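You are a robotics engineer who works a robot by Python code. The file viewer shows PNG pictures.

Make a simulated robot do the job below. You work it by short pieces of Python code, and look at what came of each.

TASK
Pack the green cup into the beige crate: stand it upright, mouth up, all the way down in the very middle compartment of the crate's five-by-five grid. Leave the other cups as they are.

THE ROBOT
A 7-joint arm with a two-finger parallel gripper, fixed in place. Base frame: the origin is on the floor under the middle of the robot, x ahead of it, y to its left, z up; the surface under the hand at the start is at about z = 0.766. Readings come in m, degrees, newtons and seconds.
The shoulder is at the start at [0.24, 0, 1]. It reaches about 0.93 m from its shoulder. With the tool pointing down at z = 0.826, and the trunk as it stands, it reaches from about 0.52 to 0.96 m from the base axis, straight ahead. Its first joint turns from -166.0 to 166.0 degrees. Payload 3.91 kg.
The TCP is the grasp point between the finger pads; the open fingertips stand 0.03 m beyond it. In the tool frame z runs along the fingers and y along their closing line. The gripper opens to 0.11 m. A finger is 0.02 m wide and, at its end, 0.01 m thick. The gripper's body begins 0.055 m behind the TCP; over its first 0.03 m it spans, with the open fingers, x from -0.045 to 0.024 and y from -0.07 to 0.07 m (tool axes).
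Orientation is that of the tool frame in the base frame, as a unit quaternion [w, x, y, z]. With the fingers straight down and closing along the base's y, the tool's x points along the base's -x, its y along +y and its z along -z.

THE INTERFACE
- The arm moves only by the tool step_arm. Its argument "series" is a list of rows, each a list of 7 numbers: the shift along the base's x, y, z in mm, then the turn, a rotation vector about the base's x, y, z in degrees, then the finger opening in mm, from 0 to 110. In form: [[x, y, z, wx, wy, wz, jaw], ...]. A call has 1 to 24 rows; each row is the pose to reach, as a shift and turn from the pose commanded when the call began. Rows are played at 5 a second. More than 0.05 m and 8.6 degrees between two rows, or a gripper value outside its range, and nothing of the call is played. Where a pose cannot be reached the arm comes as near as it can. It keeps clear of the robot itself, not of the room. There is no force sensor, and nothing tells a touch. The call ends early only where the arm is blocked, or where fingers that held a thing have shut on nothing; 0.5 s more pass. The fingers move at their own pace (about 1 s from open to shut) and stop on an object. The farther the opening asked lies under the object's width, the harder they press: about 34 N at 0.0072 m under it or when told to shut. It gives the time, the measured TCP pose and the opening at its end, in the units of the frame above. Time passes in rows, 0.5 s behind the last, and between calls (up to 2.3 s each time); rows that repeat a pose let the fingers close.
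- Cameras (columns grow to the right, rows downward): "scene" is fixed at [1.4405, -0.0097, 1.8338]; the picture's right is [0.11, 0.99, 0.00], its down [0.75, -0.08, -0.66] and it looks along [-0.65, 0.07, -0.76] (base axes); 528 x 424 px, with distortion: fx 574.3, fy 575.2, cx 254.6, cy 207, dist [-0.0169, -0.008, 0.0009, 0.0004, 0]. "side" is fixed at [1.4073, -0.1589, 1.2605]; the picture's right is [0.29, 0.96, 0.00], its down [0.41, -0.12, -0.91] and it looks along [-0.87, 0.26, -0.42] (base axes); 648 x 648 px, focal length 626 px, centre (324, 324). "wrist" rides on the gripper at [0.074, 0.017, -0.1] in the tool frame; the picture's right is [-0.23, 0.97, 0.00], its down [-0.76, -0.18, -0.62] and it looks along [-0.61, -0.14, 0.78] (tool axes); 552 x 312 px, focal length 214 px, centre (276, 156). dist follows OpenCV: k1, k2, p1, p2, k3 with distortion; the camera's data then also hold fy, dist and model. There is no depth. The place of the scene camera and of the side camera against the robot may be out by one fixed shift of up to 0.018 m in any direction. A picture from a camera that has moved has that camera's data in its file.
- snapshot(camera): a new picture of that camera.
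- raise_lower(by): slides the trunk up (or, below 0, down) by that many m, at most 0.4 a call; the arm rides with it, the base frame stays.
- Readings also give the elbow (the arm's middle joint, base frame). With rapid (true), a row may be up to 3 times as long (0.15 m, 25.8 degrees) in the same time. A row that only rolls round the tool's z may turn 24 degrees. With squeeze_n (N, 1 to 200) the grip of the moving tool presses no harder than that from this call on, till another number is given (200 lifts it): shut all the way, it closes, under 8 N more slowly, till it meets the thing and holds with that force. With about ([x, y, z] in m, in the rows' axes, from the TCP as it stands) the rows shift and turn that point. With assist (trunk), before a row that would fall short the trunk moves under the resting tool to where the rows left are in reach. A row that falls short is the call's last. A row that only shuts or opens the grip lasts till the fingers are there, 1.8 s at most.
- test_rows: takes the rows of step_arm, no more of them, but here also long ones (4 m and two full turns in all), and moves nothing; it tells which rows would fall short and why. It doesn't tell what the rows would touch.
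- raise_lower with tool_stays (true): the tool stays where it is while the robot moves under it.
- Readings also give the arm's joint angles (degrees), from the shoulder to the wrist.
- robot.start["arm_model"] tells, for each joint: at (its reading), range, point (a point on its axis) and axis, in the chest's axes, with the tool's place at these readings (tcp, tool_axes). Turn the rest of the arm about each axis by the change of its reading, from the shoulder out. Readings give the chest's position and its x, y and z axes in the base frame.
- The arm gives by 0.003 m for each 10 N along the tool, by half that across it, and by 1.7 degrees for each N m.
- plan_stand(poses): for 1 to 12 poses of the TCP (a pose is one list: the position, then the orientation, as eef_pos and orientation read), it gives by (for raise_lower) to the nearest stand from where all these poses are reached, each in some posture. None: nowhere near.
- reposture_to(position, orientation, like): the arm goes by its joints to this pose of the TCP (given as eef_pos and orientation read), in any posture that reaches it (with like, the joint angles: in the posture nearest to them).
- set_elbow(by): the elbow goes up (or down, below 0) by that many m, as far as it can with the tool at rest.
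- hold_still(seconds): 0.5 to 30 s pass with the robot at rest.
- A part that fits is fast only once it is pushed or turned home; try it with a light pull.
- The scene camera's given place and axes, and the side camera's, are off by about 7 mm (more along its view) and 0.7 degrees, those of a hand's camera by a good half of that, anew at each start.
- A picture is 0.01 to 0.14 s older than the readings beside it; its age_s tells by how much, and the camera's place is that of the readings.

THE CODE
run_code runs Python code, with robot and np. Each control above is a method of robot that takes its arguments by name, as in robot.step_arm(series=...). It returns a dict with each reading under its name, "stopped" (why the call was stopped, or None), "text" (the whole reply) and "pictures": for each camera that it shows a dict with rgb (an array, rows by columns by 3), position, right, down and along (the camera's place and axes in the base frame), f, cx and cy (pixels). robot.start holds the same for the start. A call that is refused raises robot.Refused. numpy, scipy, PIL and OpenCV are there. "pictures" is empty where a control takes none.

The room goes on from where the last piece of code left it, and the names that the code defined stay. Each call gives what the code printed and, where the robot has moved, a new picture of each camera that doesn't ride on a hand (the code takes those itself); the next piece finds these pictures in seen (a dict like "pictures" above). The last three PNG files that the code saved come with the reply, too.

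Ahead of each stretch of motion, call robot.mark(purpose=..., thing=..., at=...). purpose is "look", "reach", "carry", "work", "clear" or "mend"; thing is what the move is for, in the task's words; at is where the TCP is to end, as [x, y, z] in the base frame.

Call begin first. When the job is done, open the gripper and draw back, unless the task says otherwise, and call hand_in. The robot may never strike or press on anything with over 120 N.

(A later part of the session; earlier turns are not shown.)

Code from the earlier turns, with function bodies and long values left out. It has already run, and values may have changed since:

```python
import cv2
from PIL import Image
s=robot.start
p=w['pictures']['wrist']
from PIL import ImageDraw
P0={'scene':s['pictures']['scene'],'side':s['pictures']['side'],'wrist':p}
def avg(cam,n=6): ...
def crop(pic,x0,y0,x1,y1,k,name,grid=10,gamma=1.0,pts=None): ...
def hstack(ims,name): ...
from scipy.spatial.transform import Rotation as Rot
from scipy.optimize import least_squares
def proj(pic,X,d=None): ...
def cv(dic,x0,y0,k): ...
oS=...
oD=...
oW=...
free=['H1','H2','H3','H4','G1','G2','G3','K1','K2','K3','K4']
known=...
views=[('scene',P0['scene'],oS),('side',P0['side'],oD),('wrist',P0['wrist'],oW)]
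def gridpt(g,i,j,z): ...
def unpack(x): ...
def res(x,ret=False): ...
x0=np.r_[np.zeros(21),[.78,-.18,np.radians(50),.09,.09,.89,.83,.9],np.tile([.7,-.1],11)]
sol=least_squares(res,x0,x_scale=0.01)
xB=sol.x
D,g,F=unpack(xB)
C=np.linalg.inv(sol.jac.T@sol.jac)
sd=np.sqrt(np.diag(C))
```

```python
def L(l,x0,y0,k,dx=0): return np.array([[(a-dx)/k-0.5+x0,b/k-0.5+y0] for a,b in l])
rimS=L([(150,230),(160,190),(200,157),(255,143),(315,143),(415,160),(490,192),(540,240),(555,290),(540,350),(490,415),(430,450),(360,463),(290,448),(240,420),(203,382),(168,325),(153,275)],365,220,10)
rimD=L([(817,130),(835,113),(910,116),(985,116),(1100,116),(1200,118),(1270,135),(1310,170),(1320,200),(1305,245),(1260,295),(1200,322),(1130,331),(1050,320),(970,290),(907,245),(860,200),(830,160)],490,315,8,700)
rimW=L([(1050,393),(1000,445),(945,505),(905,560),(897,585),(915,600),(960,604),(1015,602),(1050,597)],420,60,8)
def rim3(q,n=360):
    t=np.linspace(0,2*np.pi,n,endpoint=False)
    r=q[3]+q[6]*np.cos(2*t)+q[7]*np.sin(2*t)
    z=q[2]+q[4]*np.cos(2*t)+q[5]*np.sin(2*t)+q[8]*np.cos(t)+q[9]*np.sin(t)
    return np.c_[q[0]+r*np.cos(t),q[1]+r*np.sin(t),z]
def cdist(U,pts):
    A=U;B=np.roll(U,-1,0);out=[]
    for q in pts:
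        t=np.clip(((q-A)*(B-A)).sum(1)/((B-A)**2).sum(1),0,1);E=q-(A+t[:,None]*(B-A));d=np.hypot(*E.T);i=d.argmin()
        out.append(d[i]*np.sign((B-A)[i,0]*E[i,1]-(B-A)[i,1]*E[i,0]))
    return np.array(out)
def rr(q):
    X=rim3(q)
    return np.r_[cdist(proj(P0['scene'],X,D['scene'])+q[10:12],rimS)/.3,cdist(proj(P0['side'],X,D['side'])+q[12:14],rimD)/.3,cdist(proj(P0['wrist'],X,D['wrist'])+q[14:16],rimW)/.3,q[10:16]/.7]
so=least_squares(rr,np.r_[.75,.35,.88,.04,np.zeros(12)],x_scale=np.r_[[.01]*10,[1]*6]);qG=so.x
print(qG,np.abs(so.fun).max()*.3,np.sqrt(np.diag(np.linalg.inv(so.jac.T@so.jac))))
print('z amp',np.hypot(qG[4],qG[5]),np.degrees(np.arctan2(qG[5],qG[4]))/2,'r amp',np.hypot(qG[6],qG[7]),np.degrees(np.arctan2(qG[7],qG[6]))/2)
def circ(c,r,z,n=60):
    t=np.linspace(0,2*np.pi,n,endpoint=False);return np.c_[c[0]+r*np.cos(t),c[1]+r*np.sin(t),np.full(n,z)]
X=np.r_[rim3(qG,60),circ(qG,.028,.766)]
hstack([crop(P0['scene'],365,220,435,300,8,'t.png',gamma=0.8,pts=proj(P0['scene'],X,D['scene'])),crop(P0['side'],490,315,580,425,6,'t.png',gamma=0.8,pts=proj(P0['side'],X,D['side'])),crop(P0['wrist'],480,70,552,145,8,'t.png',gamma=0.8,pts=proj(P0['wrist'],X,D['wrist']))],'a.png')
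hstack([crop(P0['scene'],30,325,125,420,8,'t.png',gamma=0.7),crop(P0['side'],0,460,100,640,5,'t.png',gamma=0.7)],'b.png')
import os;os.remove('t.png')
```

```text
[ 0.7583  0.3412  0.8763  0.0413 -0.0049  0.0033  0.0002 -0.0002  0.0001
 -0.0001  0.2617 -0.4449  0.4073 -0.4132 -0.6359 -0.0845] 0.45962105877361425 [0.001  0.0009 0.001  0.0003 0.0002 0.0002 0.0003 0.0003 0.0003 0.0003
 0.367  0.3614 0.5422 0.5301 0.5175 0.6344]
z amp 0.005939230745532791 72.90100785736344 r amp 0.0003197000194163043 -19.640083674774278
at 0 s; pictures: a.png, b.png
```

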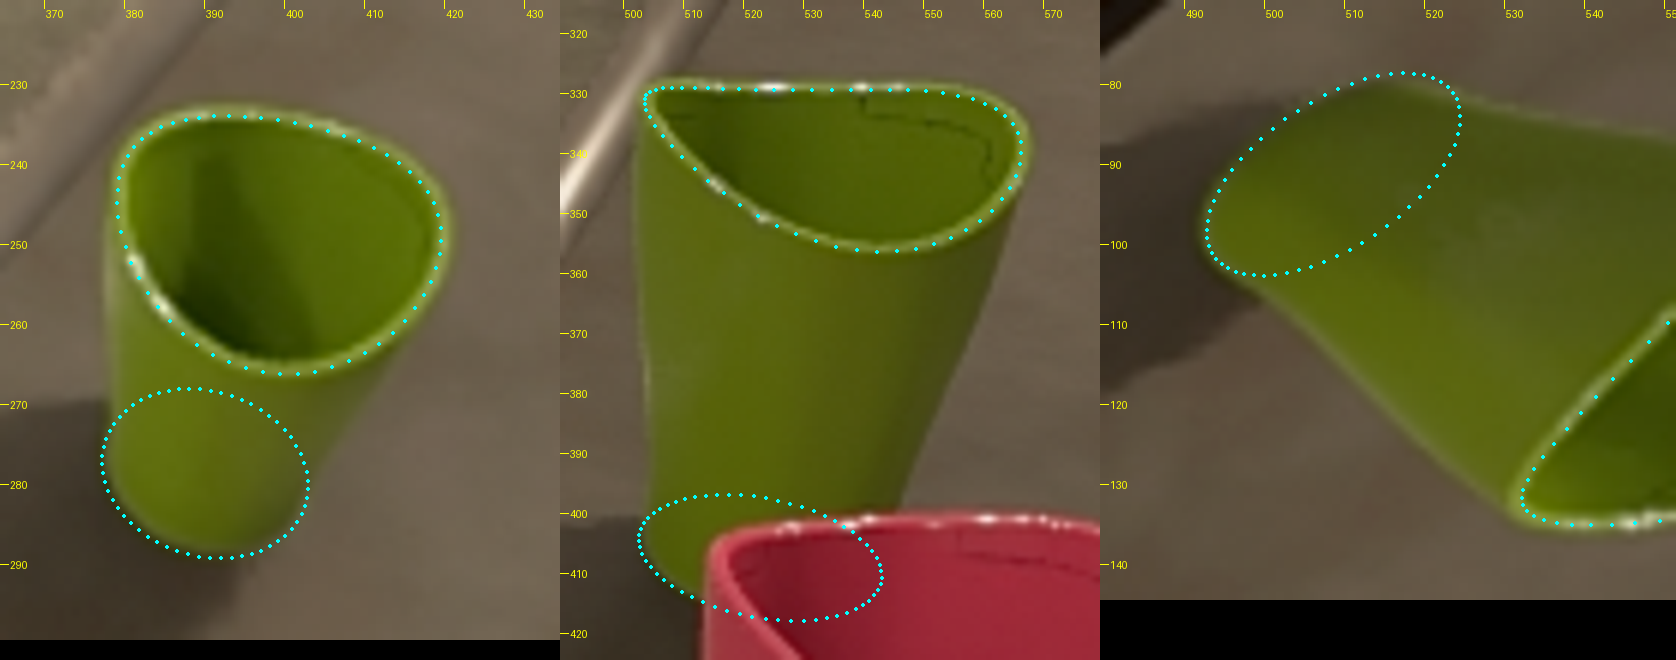

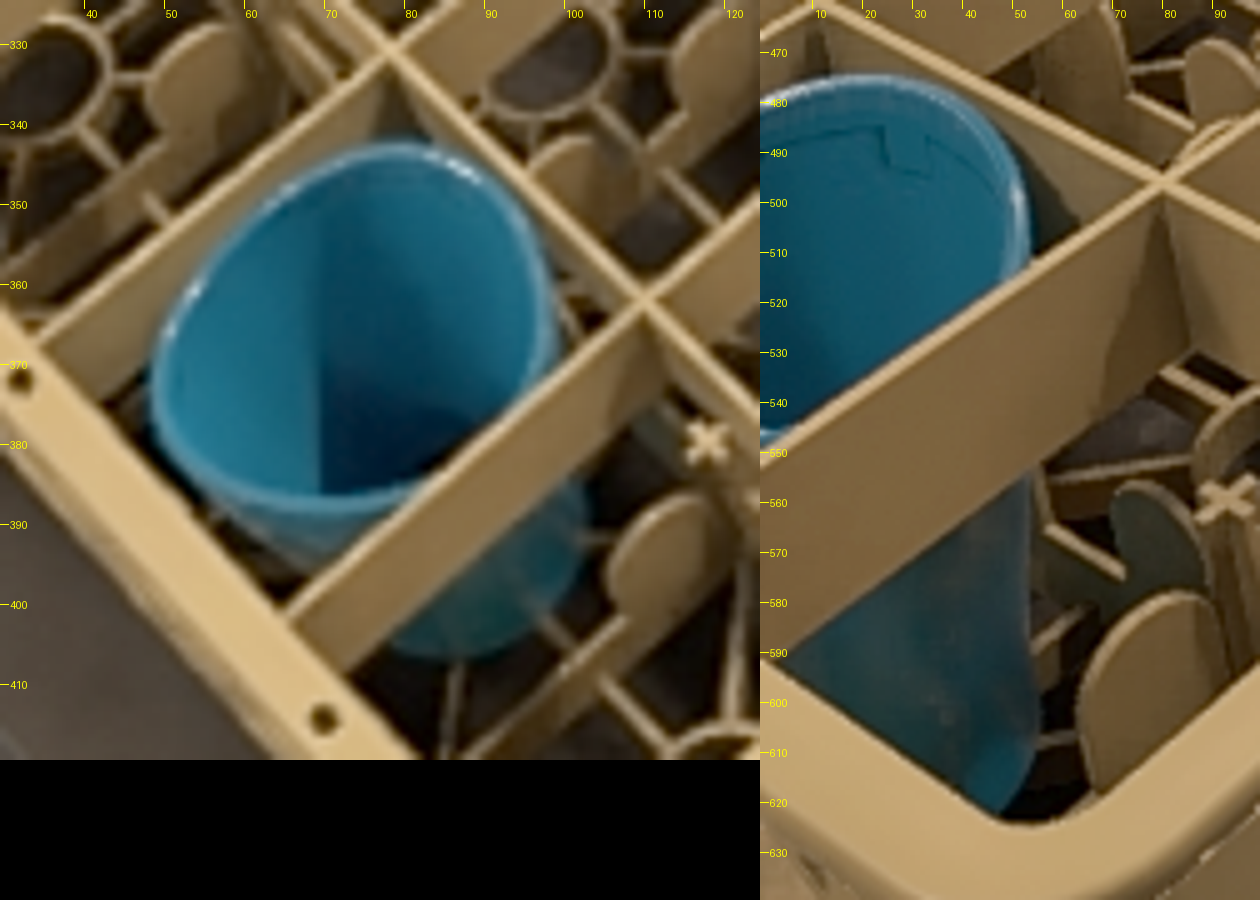

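```python
rimB=L([(155,385),(172,330),(215,262),(285,192),(340,162),(400,148),(455,162),(505,200),(535,260),(543,330),(535,385),(400,492),(320,503),(250,490),(200,460),(165,420)],30,325,8)
rimBD=L([(765,103),(810,85),(870,78),(925,90),(975,122),(1005,165),(1020,215),(765,436)],0,460,5,760)
def rb(q):
    X=rim3(np.r_[q[:3],.0413,.0059*np.cos(q[3]),.0059*np.sin(q[3]),0,0,q[4:6]])
    return np.r_[cdist(proj(P0['scene'],X,D['scene']),rimB)/.3,cdist(proj(P0['side'],X,D['side']),rimBD)/.3,q[4:6]/.001]
best=min([least_squares(rb,np.r_[gridpt(g,3.5,4.5,.89),a,0,0],x_scale=[.01,.01,.01,1,.01,.01]) for a in(0,1.5,3,4.5)],key=lambda o:o.cost)
print('blue',best.x,best.cost,gridpt(g,3.5,4.5,0))
def ray(pic,uv,d=None):
    x=(uv[0]+.5-pic['cx'])/pic['f'];y=(uv[1]+.5-pic['cy'])/pic.get('fy',pic['f'])
    if 'dist' in pic:
        x,y=cv2.undistortPoints(np.array([[[x,y]]]),np.eye(3),np.array(pic['dist']))[0,0]
    R=np.array([pic['right'],pic['down'],pic['along']]);v=np.array([x,y,1.]);o=np.zeros(3)
    if d is not None: v=Rot.from_rotvec(d[3:]).apply(v);o=d[:3]
    v=v@R;return np.array(pic['position'])+o@R,v/np.linalg.norm(v)
def hit(pic,uv,d,ax,val):
    o,v=ray(pic,uv,d);return o+v*(val-o[ax])/v[ax]
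# profile from silhouettes (side camera), green and the near pink cup
im=P0['side']['rgb'].astype(float)
def edges(score,y,xa,xb):
    row=score[y,xa:xb];bg=np.median(np.r_[row[:2],row[-2:]]);idx=np.where(row>bg+.5*(row.max()-bg)*.6)[0]
    out=[]
    for i,sg in((idx[0],1),(idx[-1],-1)):
        fg=row[i+2*sg];th=(fg+bg)/2
        j=i-2*sg
        while row[j+sg]<th:j+=sg
        out.append(xa+j+sg*(th-row[j])/(row[j+sg]-row[j]))
    return out
def tang(uv,c):
    o,v=ray(P0['side'],uv,D['side']);t=((c-o[:2])@v[:2])/(v[:2]@v[:2]);X=o+t*v;return np.linalg.norm(X[:2]-c),X[2]
sc=im[...,1]-im[...,2]
for y in range(340,400,4):
    a,b=edges(sc,y,495,575);print(y,np.round([*tang((a,y),qG[:2]),*tang((b,y),qG[:2])],4))
hstack([crop(P0['wrist'],115,120,225,235,7,'t.png',gamma=0.5),crop(P0['wrist'],345,85,480,205,7,'t.png',gamma=0.5)],'a.png')
crop(P0['side'],500,390,610,525,8,'b.png',gamma=0.8)
os.remove('t.png')
```

```text
blue [ 0.9616 -0.2946  0.9019 -0.98    0.0001  0.0001] 15.228243821371777 [ 0.9608 -0.2942  0.    ]
340 [0.041  0.8675 0.0428 0.8828]
344 [0.0409 0.8613 0.0425 0.8767]
348 [0.0401 0.8552 0.041  0.8703]
352 [0.0392 0.849  0.0399 0.864 ]
356 [0.0383 0.8428 0.041  0.8582]
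360 [0.037  0.8366 0.0397 0.8517]
364 [0.036  0.8303 0.0391 0.8454]
368 [0.0349 0.8241 0.0378 0.8388]
372 [0.0337 0.8178 0.0366 0.8323]
376 [0.0324 0.8115 0.0354 0.8256]
380 [0.0313 0.8051 0.0341 0.8189]
384 [0.03   0.7987 0.0327 0.8122]
388 [0.0288 0.7923 0.0315 0.8055]
392 [0.0278 0.7858 0.0303 0.7987]
396 [0.0275 0.7792 0.0292 0.7918]
at 0 s; pictures: a.png, b.png
```

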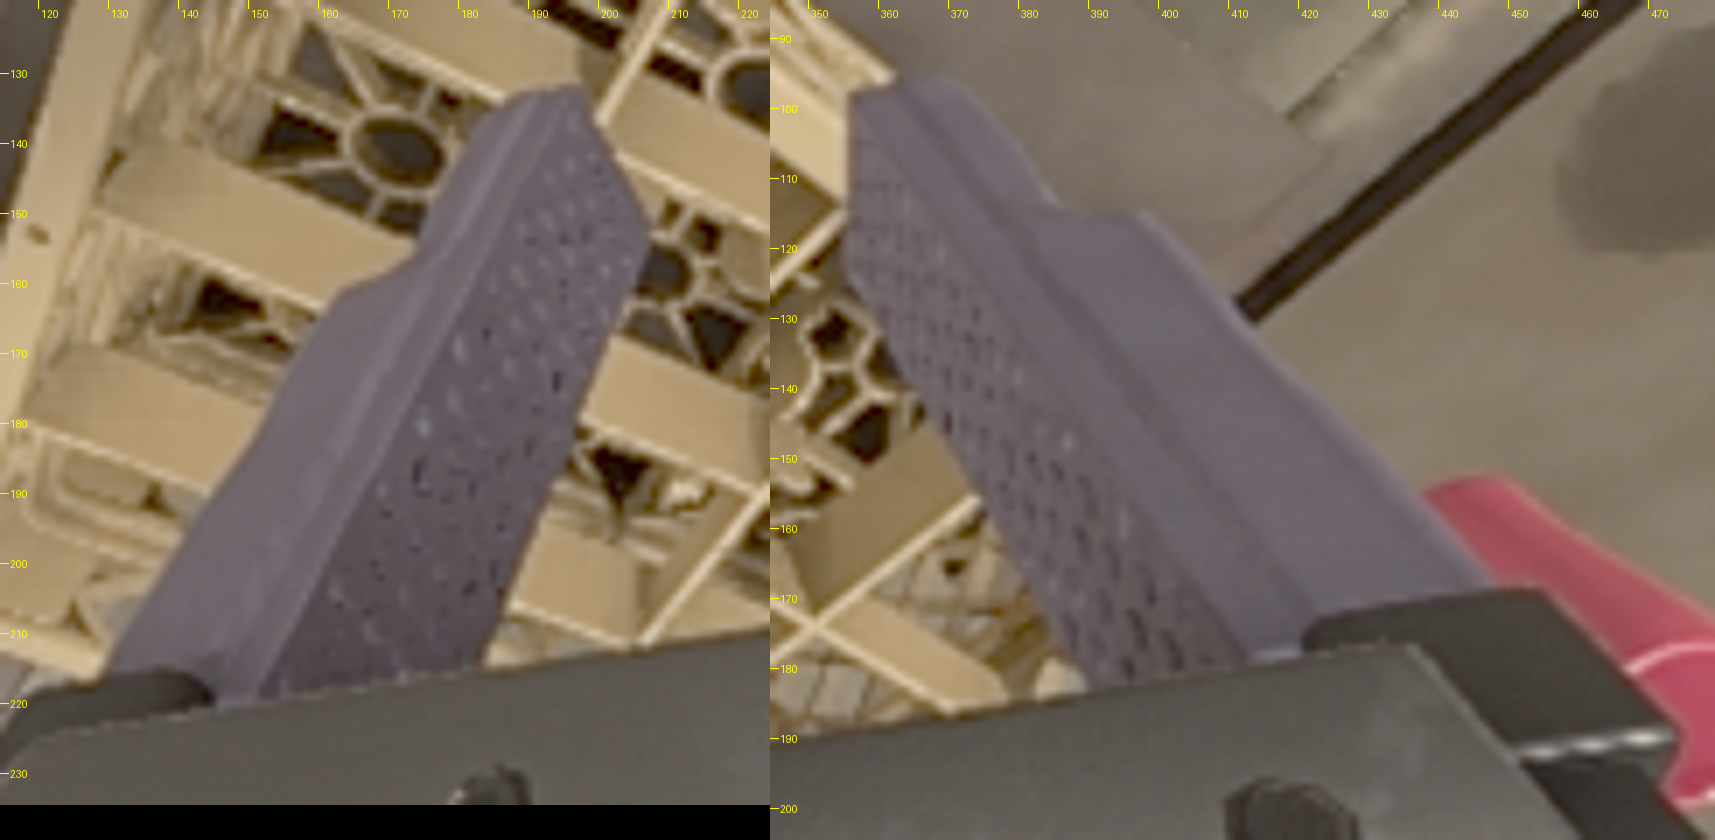

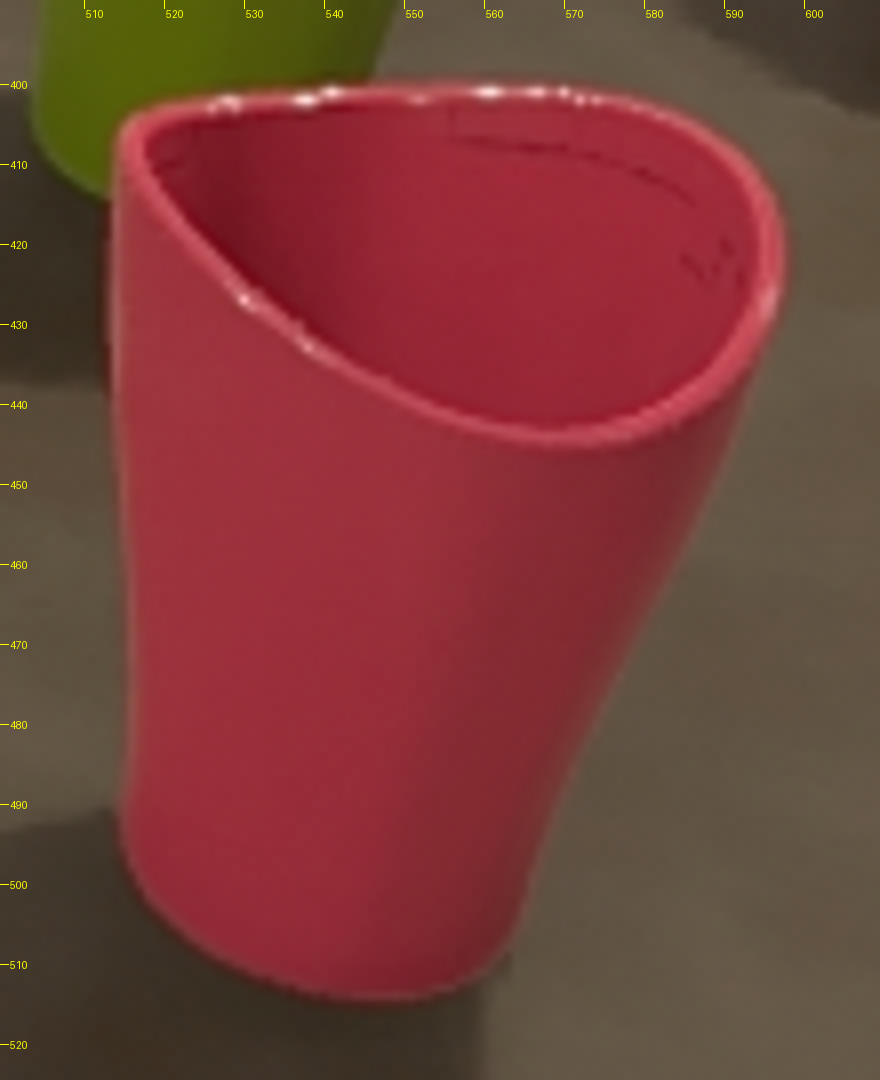

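```python
tcp0=np.array(s['eef_pos'])
for nm,pts in(('L',L([(580,88),(522,93),(480,125),(415,255),(345,292),(245,460),(105,670),(250,700)],115,120,7)),('R',L([(850,92),(940,78),(985,110),(1060,207),(1140,213),(1320,395),(1490,585),(1255,650)],345,85,7,770))):
    print(nm,[np.round(1000*(hit(P0['wrist'],u,D['wrist'],0,tcp0[0]-.01)-tcp0)[1:],1).tolist() for u in pts])
for u,y in((L([(580,88)],115,120,7)[0],-.055),(L([(653,235)],115,120,7)[0],-.055),(L([(850,92)],345,85,7,770)[0],.055),(L([(845,270)],345,85,7,770)[0],.055)):
    print(1000*(hit(P0['wrist'],u,D['wrist'],1,tcp0[1]+y)-tcp0))
cmd={'p':tcp0.copy(),'yaw':0.,'jaw':110.}
def ease(n,a=.25):
    t=np.linspace(0,1,2001);v=np.minimum(1,np.minimum(t,1-t)/a);v=np.sin(v*np.pi/2);c=np.cumsum(v);c/=c[-1]
    return np.interp(np.arange(1,n+1)/n,t,c)
def bez(Pts,ss):
    Pts=np.array(Pts,float);t=np.linspace(0,1,500)[:,None];Q=[q*np.ones_like(t) for q in Pts]
    while len(Q)>1:Q=[(1-t)*a+t*b for a,b in zip(Q,Q[1:])]
    Q=Q[0];l=np.r_[0,np.cumsum(np.linalg.norm(np.diff(Q,axis=0),axis=1))];l/=l[-1]
    return np.array([np.interp(ss,l,Q[:,k]) for k in range(3)]).T
def mkrows(Ps,yaws,jaws):
    return [[*map(float,np.round(1000*(q-cmd['p']),2)),0.,0.,float(round(y-cmd['yaw'],2)),float(round(j,1))] for q,y,j in zip(Ps,yaws,jaws)]
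def play(rows,**kw):
    r=robot.step_arm(series=rows,**kw)
    cmd['p']=cmd['p']+np.array(rows[-1][:3])/1000;cmd['yaw']+=rows[-1][5];cmd['jaw']=rows[-1][6]
    print(r['stopped']);print(r['text']);print(cmd);return r
pre=np.r_[qG[:2],.935]
ss=ease(16)
Ps=bez([tcp0,[.65,.10,1.09],[pre[0],pre[1],1.06],pre],ss)
rows1=mkrows(Ps,-17*np.minimum(1,ss/.9),110-76*np.minimum(1,np.arange(1,17)/10))
print(np.array(rows1));print(np.linalg.norm(np.diff(Ps,axis=0),axis=1).max())
print(robot.test_rows(series=rows1)['text'])
T=mkrows(np.array([pre,[*qG[:2],.868],[*qG[:2],1.06],[*g[:2],1.06],[*g[:2],.89]]),[-17,-17,-17,-3,-3],[34]*5)
print(robot.test_rows(series=T)['text'])
```

```text
L [[-51.2, -21.8], [-57.9, -23.3], [-60.7, -18.6], [-59.4, 1.8], [-64.5, 5.3], [-64.1, 24.8], [-64.9, 43.2], [-52.1, 47.5]]
R [[54.8, -23.0], [62.2, -22.1], [63.5, -15.0], [63.0, 1.7], [67.5, 4.6], [68.0, 27.8], [67.7, 44.8], [55.4, 46.7]]
[ -6.4476 -55.     -28.549 ]
[ 12.2092 -55.     -27.1002]
[ -9.6708  55.     -23.6668]
[  9.8609  55.     -25.2267]
[[   3.71    7.68   -0.51    0.      0.     -0.28  102.4 ]
 [  14.19   29.43   -2.04    0.      0.     -1.08   94.8 ]
 [  29.78   61.97   -4.54    0.      0.     -2.27   87.2 ]
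 [  48.04  100.35   -7.92    0.      0.     -3.68   79.6 ]
 [  66.64  139.71  -11.99    0.      0.     -5.12   72.  ]
 [  85.12  179.05  -16.84    0.      0.     -6.56   64.4 ]
 [ 103.46  218.32  -22.68    0.      0.     -8.01   56.8 ]
 [ 121.63  257.45  -29.79    0.      0.     -9.45   49.2 ]
 [ 139.61  296.34  -38.55    0.      0.    -10.89   41.6 ]
 [ 157.29  334.79  -49.55    0.      0.    -12.34   34.  ]
 [ 174.5   372.39  -63.73    0.      0.    -13.78   34.  ]
 [ 190.83  408.21  -82.69    0.      0.    -15.22   34.  ]
 [ 204.79  439.   -108.4     0.      0.    -16.63   34.  ]
 [ 213.11  457.42 -138.04    0.      0.    -17.     34.  ]
 [ 215.52  462.78 -161.3     0.      0.    -17.     34.  ]
 [ 215.69  463.15 -169.7     0.      0.    -17.     34.  ]]
0.04373145090348719
would fall short: row 11, 12, 13, 14, 15, 16 (row 11: joint 6, 7 at its end (1 is at the shoulder); short by 0.02 m and 1.0 degrees; another posture of the arm reaches the last pose; with assist the robot looks for a place from which the rows are in reach)
would fall short: row 1, 2, 3, 4 (row 1: joint 6, 7 at its end (1 is at the shoulder); short by 0.115 m and 4.0 degrees; another posture of the arm reaches the last pose; with assist the robot looks for a place from which the rows are in reach)
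at 0 s; pictures: scene, side
```

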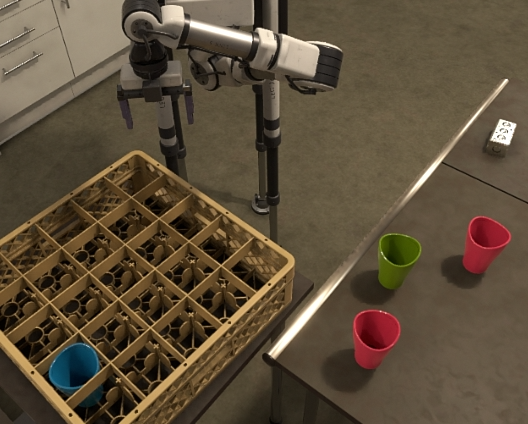

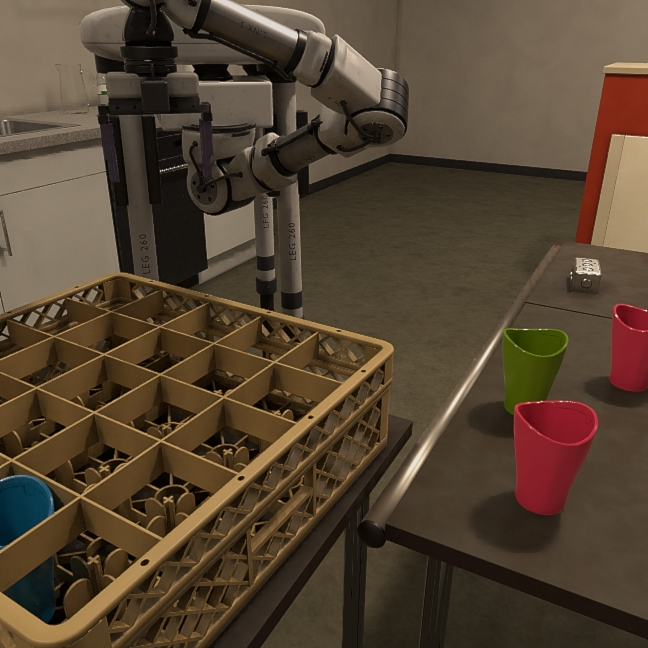

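```python
for yw in (0,15,30,45,60,73,90):
    r_=mkrows(Ps,yw*np.minimum(1,ss/.9),[34]*16)
    r_+=mkrows(np.array([[*qG[:2],.86],[*qG[:2],1.05],[*g[:2],1.05],[*g[:2],.885]]),[yw,yw,yw-30,yw-30],[34]*4)
    print(yw,robot.test_rows(series=r_)['text'])
am=s['arm_model'];chest=np.array(s['chest position'])
def fk(q):
    R=np.eye(3);t=np.zeros(3);pts=[]
    for a0,a,pt,ax in zip(am['at'],q,am['point'],am['axis']):
        pt=np.array(pt);pts.append(R@pt+t);Ri=Rot.from_rotvec(np.radians(a-a0)*np.array(ax)/np.linalg.norm(ax)).as_matrix()
        t=R@(pt-Ri@pt)+t;R=R@Ri
    return R@am['tcp']+t+chest,R@np.array(am['tool_axes']).T,np.array(pts)+chest
lo,hi=np.array(am['range']).T
def Rt(yaw):return Rot.from_euler('z',yaw,degrees=True).as_matrix()@np.diag([-1,1,-1])
def ik(P,yaw,q0):
    def f(q):
        a,R,_=fk(q);return np.r_[(a-P)*1000,Rot.from_matrix(R@Rt(yaw).T).as_rotvec()*300,(q-q0)*.02]
    o=least_squares(f,np.clip(q0,lo+.01,hi-.01),bounds=(lo,hi));return o.x,np.abs(o.fun[:6]).max()
for yw in (30,73):
    q=np.array(am['at'])
    for P_,s_ in zip(Ps,ss):q,e=ik(P_,yw*s_,q)
    print(yw,q.round(0),round(e,2),fk(q)[2][3])
    for P_,y_ in (([*qG[:2],.86],yw),([*qG[:2],1.05],yw),([.765,.06,1.05],yw-15),([*g[:2],1.05],yw-30),([*g[:2],.885],yw-30)):
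        q,e=ik(np.array(P_),y_,q);print('  ',q.round(0),round(e,2),fk(q)[2][3])
```

```text
0 would fall short: row 13, 14, 15, 16, 17, 18, 19 (row 13: joint 6, 7 at its end (1 is at the shoulder); short by 0.017 m and 0.0 degrees; another posture of the arm reaches the last pose; with assist the robot looks for a place from which the rows are in reach)
15 every row is in reach
30 every row is in reach
45 every row is in reach
60 every row is in reach
73 every row is in reach
90 every row is in reach
30 [-67.  97.  77.  68.  89. 105. 149.] 0.0 [0.4095 0.315  1.0476]
   [-69.  91.  80.  72.  92.  99. 147.] 0.0 [0.4015 0.3229 1.0082]
   [-62. 107.  73.  55.  85. 113. 154.] 0.0 [0.4311 0.2847 1.1112]
   [-50. 108.  71.  82.  74. 111. 127.] 0.0 [0.4822 0.2394 1.1181]
   [-15. 110.  76.  70.  75. 109. 120.] 0.0 [0.5722 0.0553 1.1291]
   [-20.  97.  85.  84.  83.  96. 115.] 0.0 [0.5868 0.0889 1.0475]
73 [-67.  97.  78.  68.  88. 104. 106.] 0.0 [0.4085 0.3149 1.0515]
   [-69.  92.  82.  72.  91.  99. 104.] 0.0 [0.4008 0.323  1.0124]
   [-62. 107.  74.  55.  84. 112. 111.] 0.0 [0.43   0.2843 1.114 ]
   [-51. 108.  71.  83.  73. 110.  84.] 0.0 [0.4801 0.2393 1.1225]
   [-16. 111.  77.  70.  74. 108.  77.] 0.0 [0.5708 0.0557 1.1325]
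   [-20.  98.  85.  84.  82.  95.  72.] 0.0 [0.5861 0.089  1.0519]
at 0 s; pictures: scene, side
```

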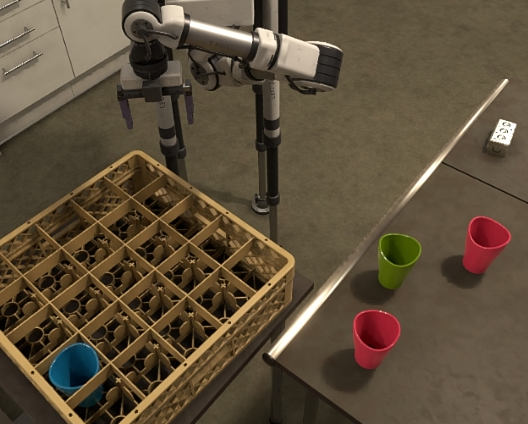

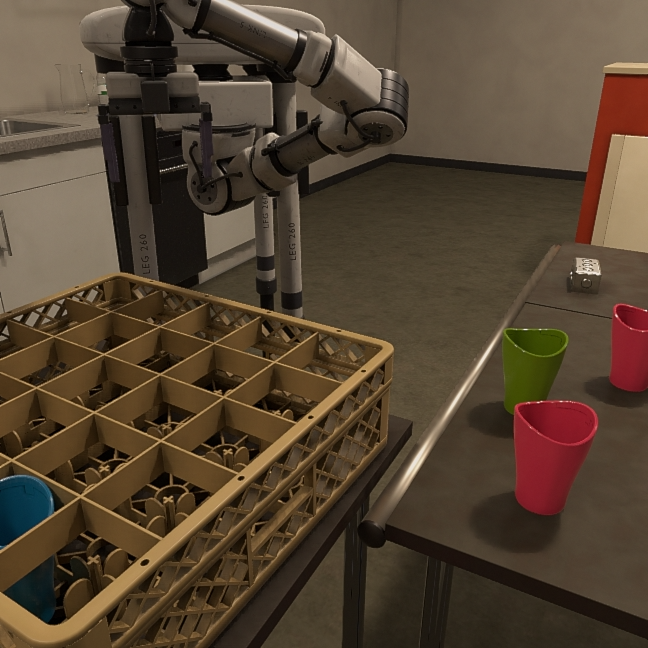

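```python
rows1=mkrows(Ps,30*np.minimum(1,ss/.9),110-78*np.minimum(1,np.arange(1,17)/10))
robot.mark(purpose='reach',thing='green cup',at=[float(qG[0]),float(qG[1]),0.864])
r=play(rows1)
W1=avg('wrist',4);r1=r
X=np.r_[rim3(qG,90),circ(qG,.027,.766)]
crop(W1,120,20,440,250,5,'a.png',grid=20,gamma=.8,pts=proj(W1,X,D['wrist']))
```

```text
None
time_s: 3.6
eef_pos: [0.7578, 0.3423, 0.9349]
orientation: [0.001, -0.258, 0.966, -0.001]
grip_width: 0.0319
joint angles: [-68.2, 99.4, 81.1, 68.4, 84.3, 101.5, 148.6]
elbow: [0.4048, 0.3146, 1.063]
joints allow a turn about the tool's z of: [20.0, -320.0]
trunk travel left (down, up): [-0.515, 0.168]
chest position: [0.1407, -0.0006, 1.0005]
chest axes: [[1.0, 0.0, 0.0], [0.0, 1.0, 0.0], [0.0, 0.0, 1.0]]
{'p': array([0.7583, 0.3411, 0.935 ]), 'yaw': 30.0, 'jaw': 32.0}
at 4 s; pictures: scene, side, a.png
```

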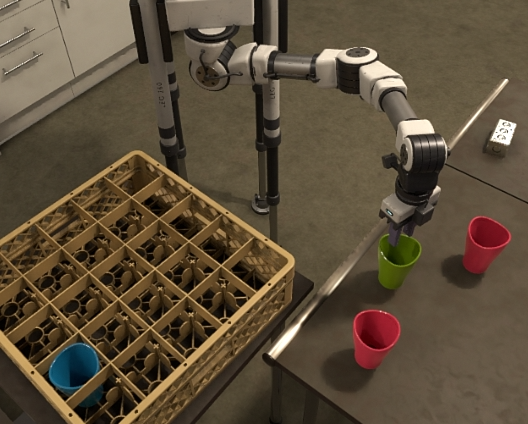

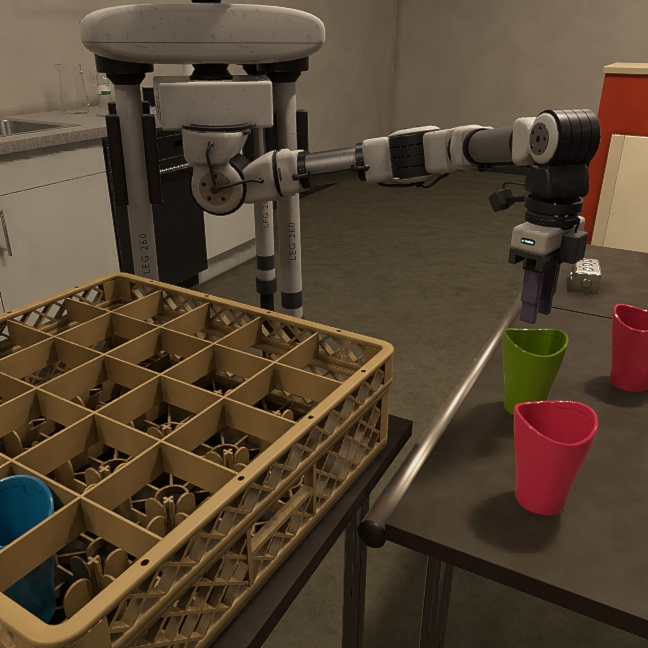

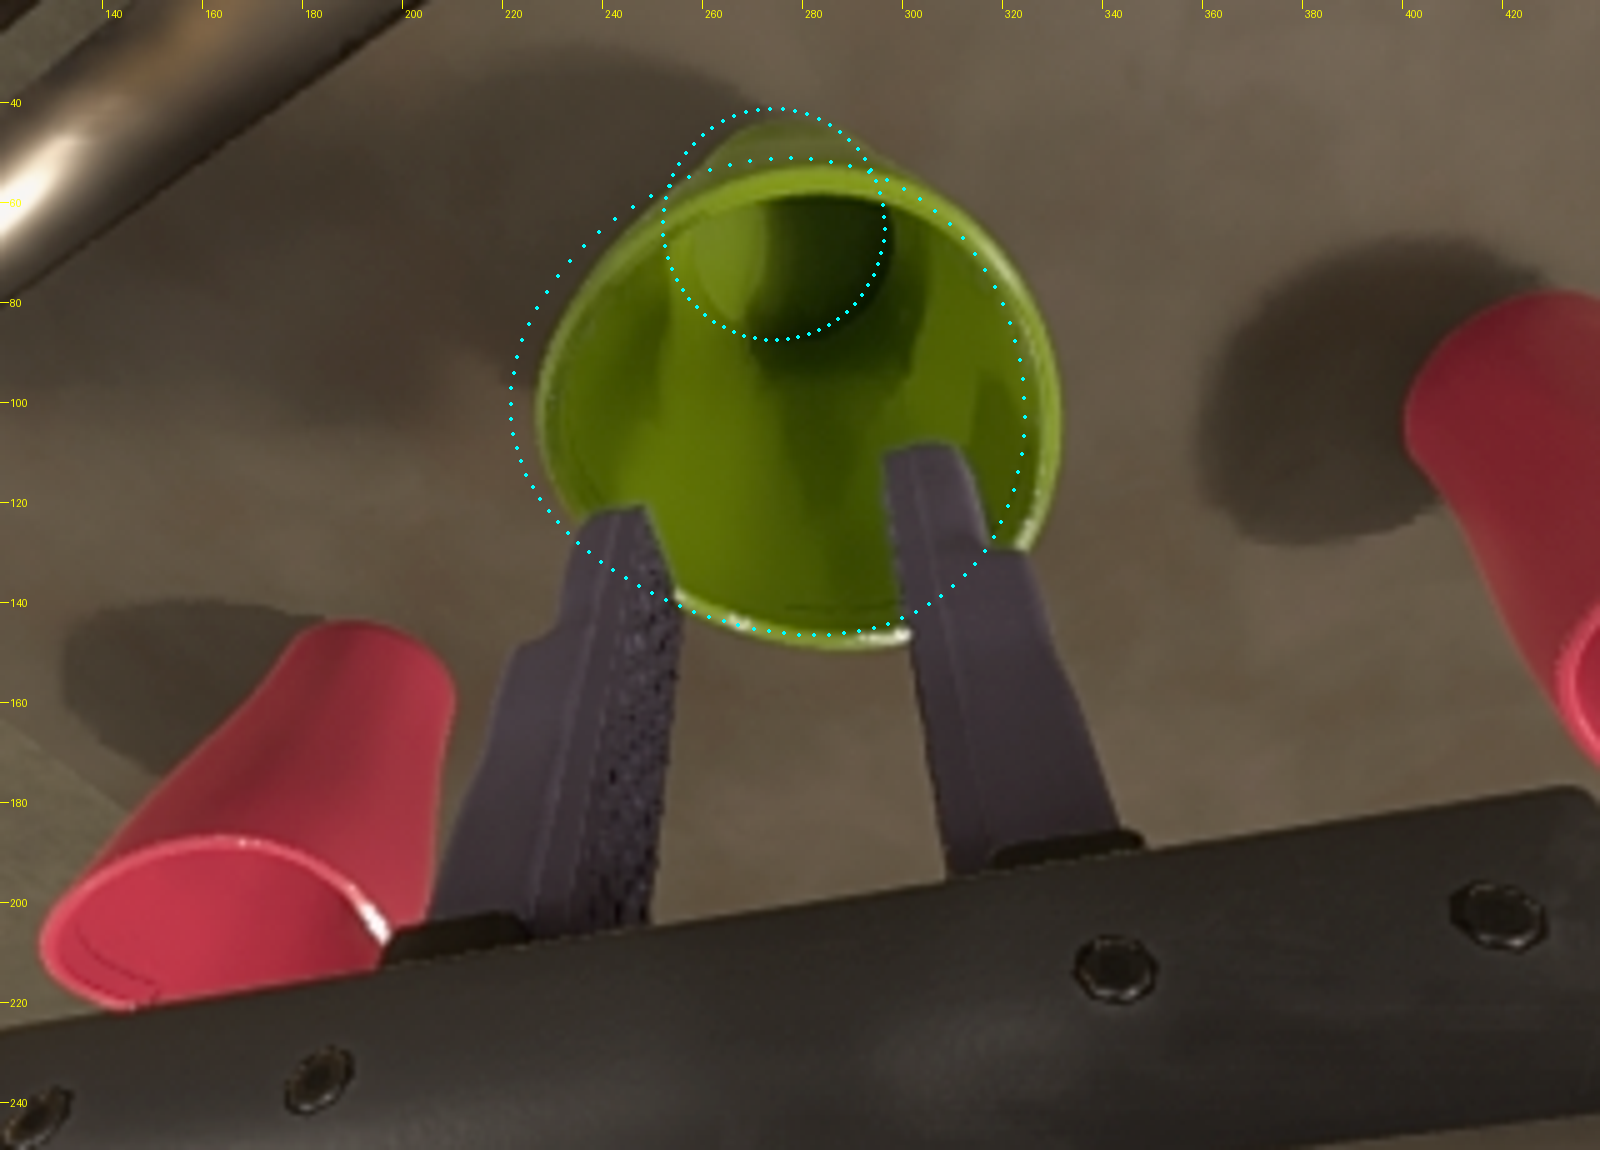

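```python
S1=avg('scene',4);D1=avg('side',4)
def pose(r):
    o=r['orientation'];return np.array(r['eef_pos']),Rot.from_quat([o[1],o[2],o[3],o[0]]).as_matrix()
def fingerpts(r):
    t,R=pose(r);h=r['grip_width']/2
    return np.array([t+R@np.array([x,sg*(h+y),z]) for sg in(-1,1) for x in(-.01,.01) for y,z in((0,.03),(.01,.03),(.013,-.005))])
X=fingerpts(r1)
hstack([crop(S1,370,185,440,275,10,'t.png',gamma=0.6,pts=proj(S1,X,D['scene'])),crop(D1,500,240,580,340,9,'t.png',gamma=0.6,pts=proj(D1,X,D['side']))],'a.png')
crop(W1,200,35,360,215,8,'b.png',gamma=.7,pts=proj(W1,X,D['wrist']))
os.remove('t.png')
```

```text
at 4 s; pictures: a.png, b.png
```

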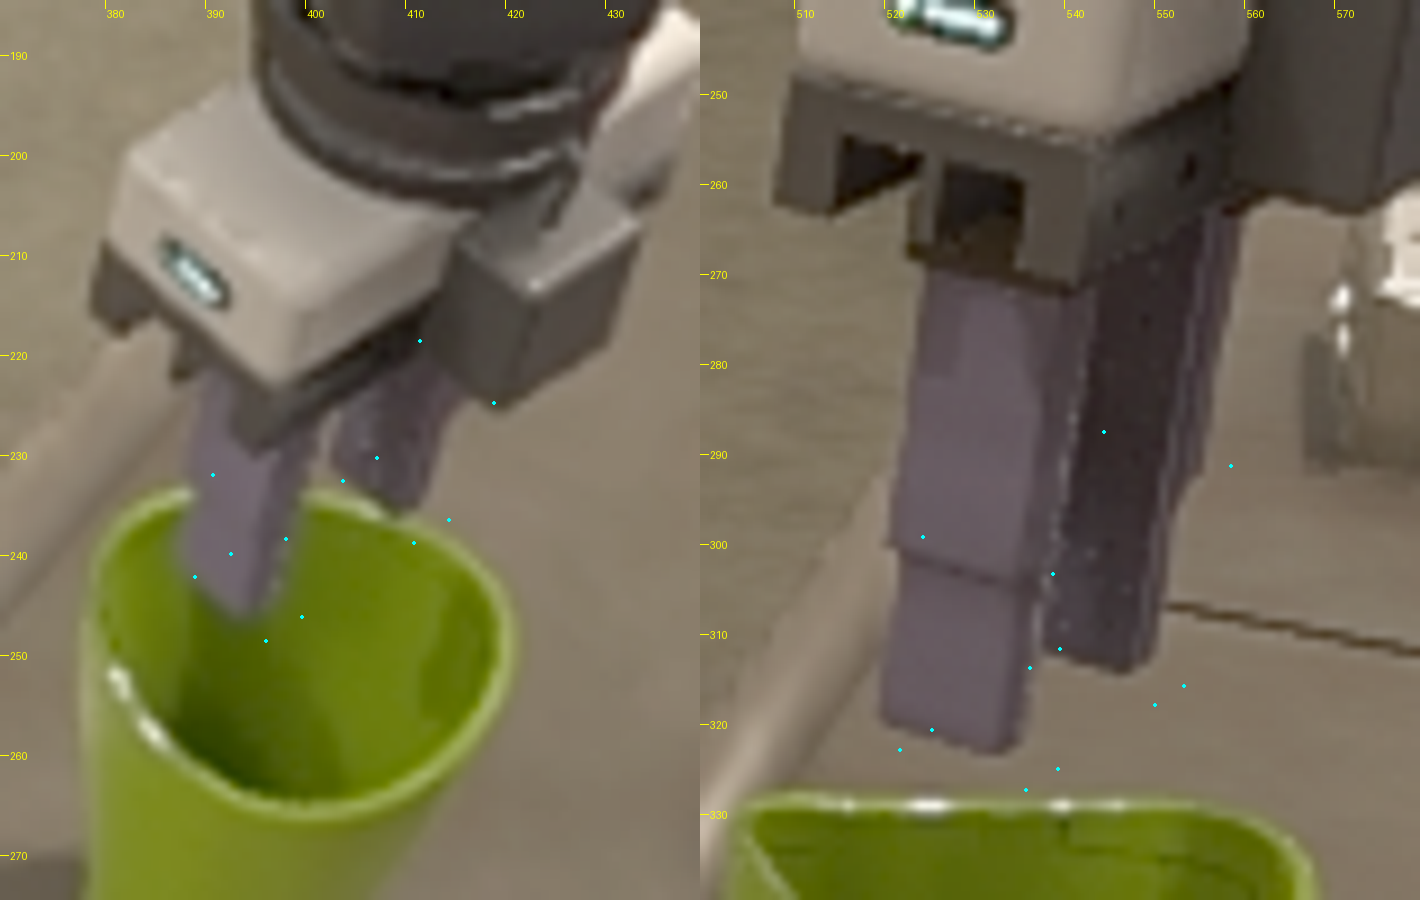

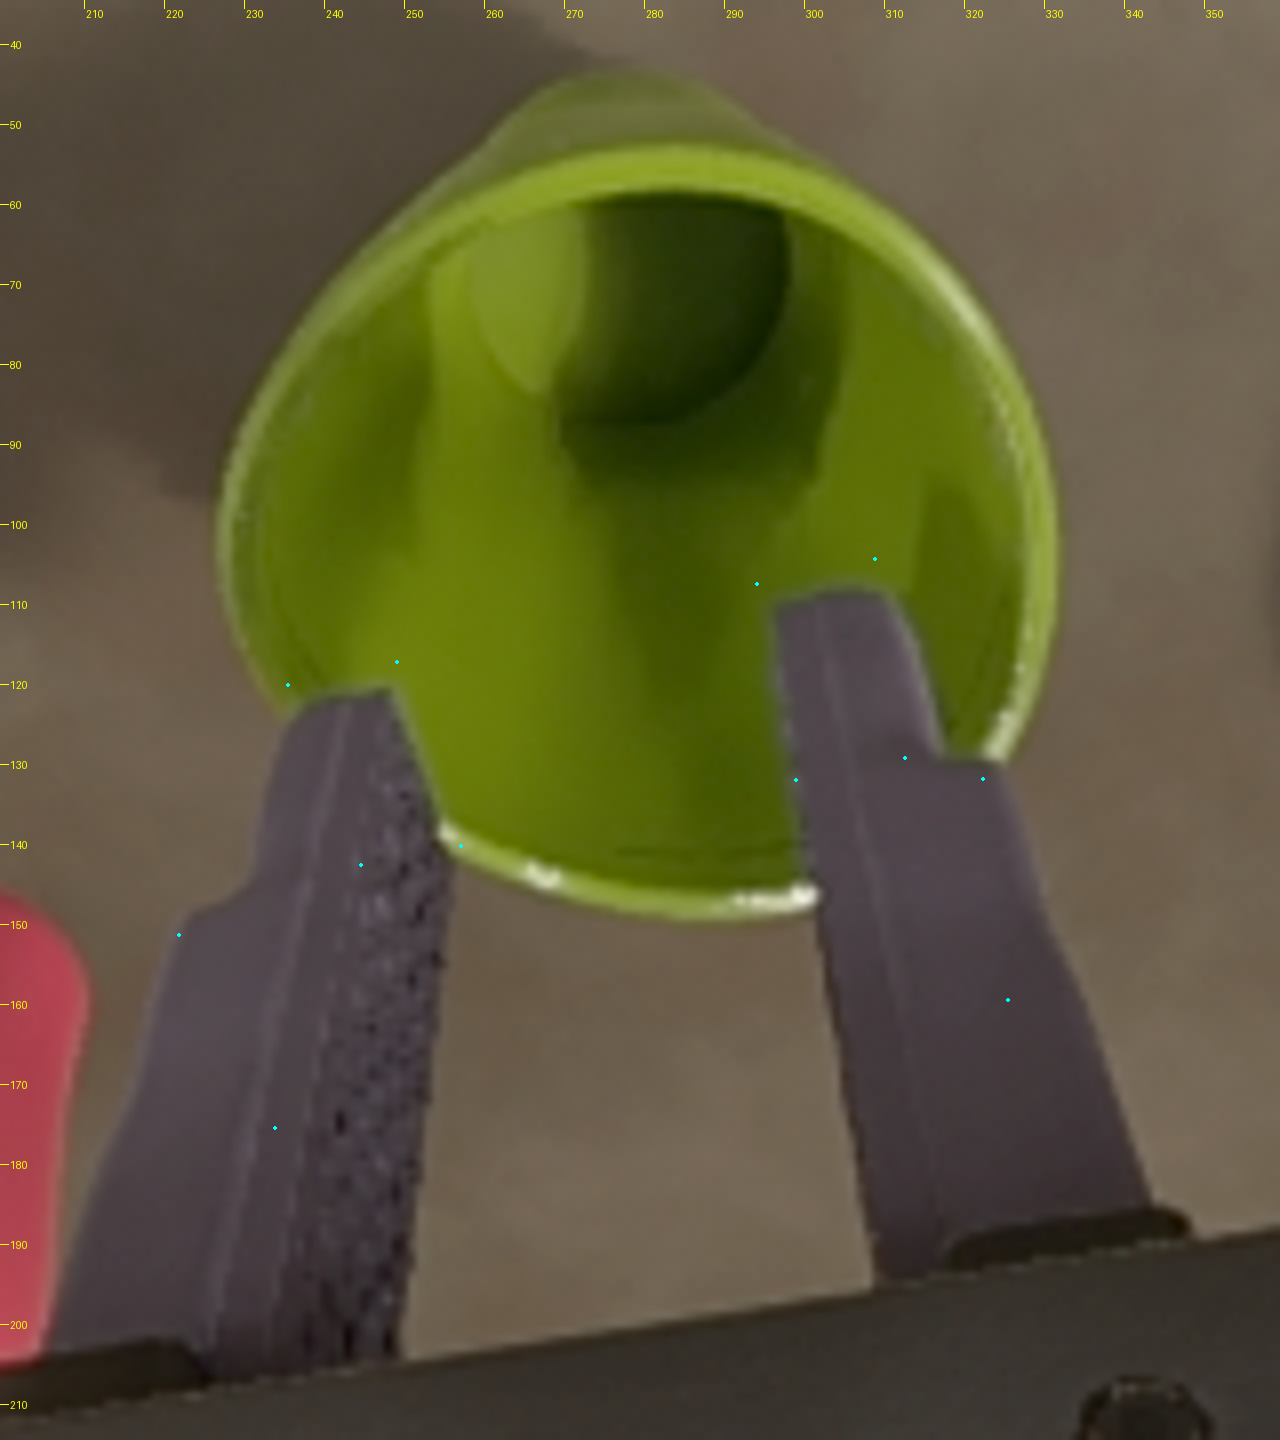

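```python
rimW1=L([(268,680),(240,615),(229,545),(238,465),(275,380),(335,298),(410,238),(490,200),(580,175),(675,167),(770,178),(860,213),(950,288),(1005,375),(1035,465),(1042,545),(1033,640),(1005,725),(800,896),(700,904),(620,897),(542,877),(460,840)],200,35,8)
# finger obs: (cam,pic,reading,sg,xfac,yoff,uv,sigma)
FO=[('wrist',P0['wrist'],s,-1,1,0,L([(580,88)],115,120,7)[0],.8),('wrist',P0['wrist'],s,-1,-1,0,L([(653,235)],115,120,7)[0],.8),
('wrist',P0['wrist'],s,1,1,0,L([(850,92)],345,85,7,770)[0],.8),('wrist',P0['wrist'],s,1,-1,0,L([(845,270)],345,85,7,770)[0],1.2),
('wrist',W1,r1,-1,1,0,L([(390,686)],200,35,8)[0],.8),('wrist',W1,r1,-1,-1,0,L([(457,865)],200,35,8)[0],1.2),('wrist',W1,r1,1,1,0,L([(769,601)],200,35,8)[0],.8),
('side',D1,r1,1,0,0,L([(1084,665)],500,240,9,700)[0],.7),('side',D1,r1,-1,0,.008,L([(942,741)],500,240,9,700)[0],.7),
('scene',S1,r1,-1,0,.008,L([(210,592)],370,185,10)[0],.7),('scene',S1,r1,1,0,0,L([(363,490)],370,185,10)[0],.7),
('scene',P0['scene'],s,-1,-1,.0045,np.array((129.75,128.5)),.7),('scene',P0['scene'],s,1,-1,.0045,np.array((190.25,123.9)),.7),
('side',P0['side'],s,-1,-1,.0045,np.array((114.5,181.5)),.7),('side',P0['side'],s,1,-1,.0045,np.array((207.3,177.5)),1.)]
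RO=[('scene',P0['scene'],rimS),('side',P0['side'],rimD),('wrist',P0['wrist'],rimW),('wrist',W1,rimW1)]
known=[]
nB=len(xB)
def res2(y,ret=False):
    x=y[:nB];q=np.r_[y[nB:nB+8],0,0];wf,zt=y[nB+8:nB+10];e0,e1=y[nB+10:nB+13],y[nB+13:nB+16]
    D,g,F=unpack(x);r=list(res(x,ret))
    for c,pic,pts in RO:
        e=cdist(proj(pic,rim3(q,120)-(e1 if pic is W1 else 0),D[c]),pts);r+=list(e/.5)
        if ret:print('rim',c,np.abs(e).max())
    for c,pic,rd,sg,xf,yo,uv,sig in FO:
        t,R=pose(rd);X=t+R@np.array([xf*wf,sg*(rd['grip_width']/2+yo),zt])
        if c!='wrist':X=X+(e0 if rd is s else e1)
        e=proj(pic,X,D[c])[0]-uv;r+=list(e/sig)
        if ret:print('f',c,e)
    r+=[(wf-.0095)/.001,(zt-.029)/.002]+list(e0/.0003)+list(e1/.0007)
    return np.array(r)
so2=least_squares(res2,np.r_[xB,qG[:8],.0095,.029,np.zeros(6)],x_scale=.01);y2=so2.x
res2(y2,True);D,g,F=unpack(y2[:nB]);qG=np.r_[y2[nB:nB+8],0,0]
sd=np.sqrt(np.diag(np.linalg.inv(so2.jac.T@so2.jac)))
print(D);print(g,sd[21:29]);print(qG,sd[nB:nB+3]);print(y2[nB+8:])
```

```text
scene 0.12631746345033454 0.3679054509714028
side 0.1607745415639463 0.4581600180295027
wrist 0.19037286922812652 0.6173019035925904
rim scene 0.3247036104115943
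rim side 0.6240050163675158
rim wrist 0.4384052497971835
rim wrist 0.7675540061936339
f wrist [-1.1703 -1.7203]
f wrist [ 0.1693 -1.2049]
f wrist [-1.3529 -0.7533]
f wrist [-0.6501  0.2769]
f wrist [1.7179 0.5031]
f wrist [1.3415 0.9153]
f wrist [-0.2302  1.5559]
f side [-0.7911 -0.2102]
f side [1.2056 0.0118]
f scene [ 1.3709 -0.1265]
f scene [0.142 0.866]
f scene [ 0.2762 -0.1198]
f scene [-0.5923 -0.3208]
f side [ 0.5275 -0.5264]
f side [-0.4708 -1.399 ]
{'scene': array([-0.0017,  0.0105,  0.0008,  0.008 , -0.018 ,  0.0042]), 'side': array([ 0.005 ,  0.0106, -0.0026,  0.0049, -0.0012, -0.007 ]), 'wrist': array([ 0.0003, -0.0022, -0.0043, -0.0056,  0.0034,  0.002 ])}
[ 0.7719 -0.2195  0.7328  0.0916  0.0917  0.9042  0.8348  0.9102] [0.0007 0.0005 0.0019 0.0002 0.0002 0.0017 0.0018 0.0017]
[ 0.7582  0.3449  0.8737  0.0415 -0.0047  0.0034 -0.0002 -0.0001  0.
  0.    ] [0.0007 0.0007 0.0017]
[ 0.01    0.0286  0.0001 -0.     -0.0002  0.0001 -0.0005  0.0002]
at 4 s; pictures: none, as the robot has not moved
```

```python
off=np.array(r1['eef_pos'])-cmd['p']
tgt=np.r_[qG[:2],.862]-off
ss=ease(7,.4)
Ps=np.array([cmd['p']+(tgt-cmd['p'])*np.array([min(1,a*2.5),min(1,a*2.5),a]) for a in ss]+[tgt]*3)
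rows=mkrows(Ps,[30]*10,[32]*7+[44,50,56])
print(np.array(rows))
robot.mark(purpose='reach',thing='green cup',at=[float(qG[0]),float(qG[1]),0.862])
r2=play(rows,squeeze_n=20)
W2=avg('wrist',3);D2=avg('side',3)
crop(W2,100,0,452,250,4,'a.png',grid=20,gamma=.8,pts=proj(W2,rim3(qG,90),D['wrist']))
crop(D2,480,280,600,430,7,'b.png',gamma=.7,pts=proj(D2,rim3(qG,60),D['side']))
```

```text
[[  0.06   0.36  -4.03   0.     0.     0.    32.  ]
 [  0.22   1.32 -14.84   0.     0.     0.    32.  ]
 [  0.42   2.59 -29.13   0.     0.     0.    32.  ]
 [  0.42   2.59 -43.82   0.     0.     0.    32.  ]
 [  0.42   2.59 -58.11   0.     0.     0.    32.  ]
 [  0.42   2.59 -68.9    0.     0.     0.    32.  ]
 [  0.42   2.59 -72.9    0.     0.     0.    32.  ]
 [  0.42   2.59 -72.9    0.     0.     0.    44.  ]
 [  0.42   2.59 -72.9    0.     0.     0.    50.  ]
 [  0.42   2.59 -72.9    0.     0.     0.    56.  ]]
None
time_s: 15.7
eef_pos: [0.7578, 0.3429, 0.8609]
orientation: [0.001, -0.257, 0.966, -0.001]
grip_width: 0.0471
joint angles: [-69.5, 93.9, 84.9, 71.6, 87.8, 95.9, 147.8]
elbow: [0.3998, 0.3231, 1.0268]
joints allow a turn about the tool's z of: [20.0, -320.0]
trunk travel left (down, up): [-0.515, 0.168]
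chest position: [0.1407, -0.0006, 1.0005]
chest axes: [[1.0, 0.0, 0.0], [0.0, 1.0, 0.0], [0.0, 0.0, 1.0]]
{'p': array([0.7587, 0.3437, 0.8621]), 'yaw': 30.0, 'jaw': 56.0}
at 18 s; pictures: scene, side, a.png, b.png
```

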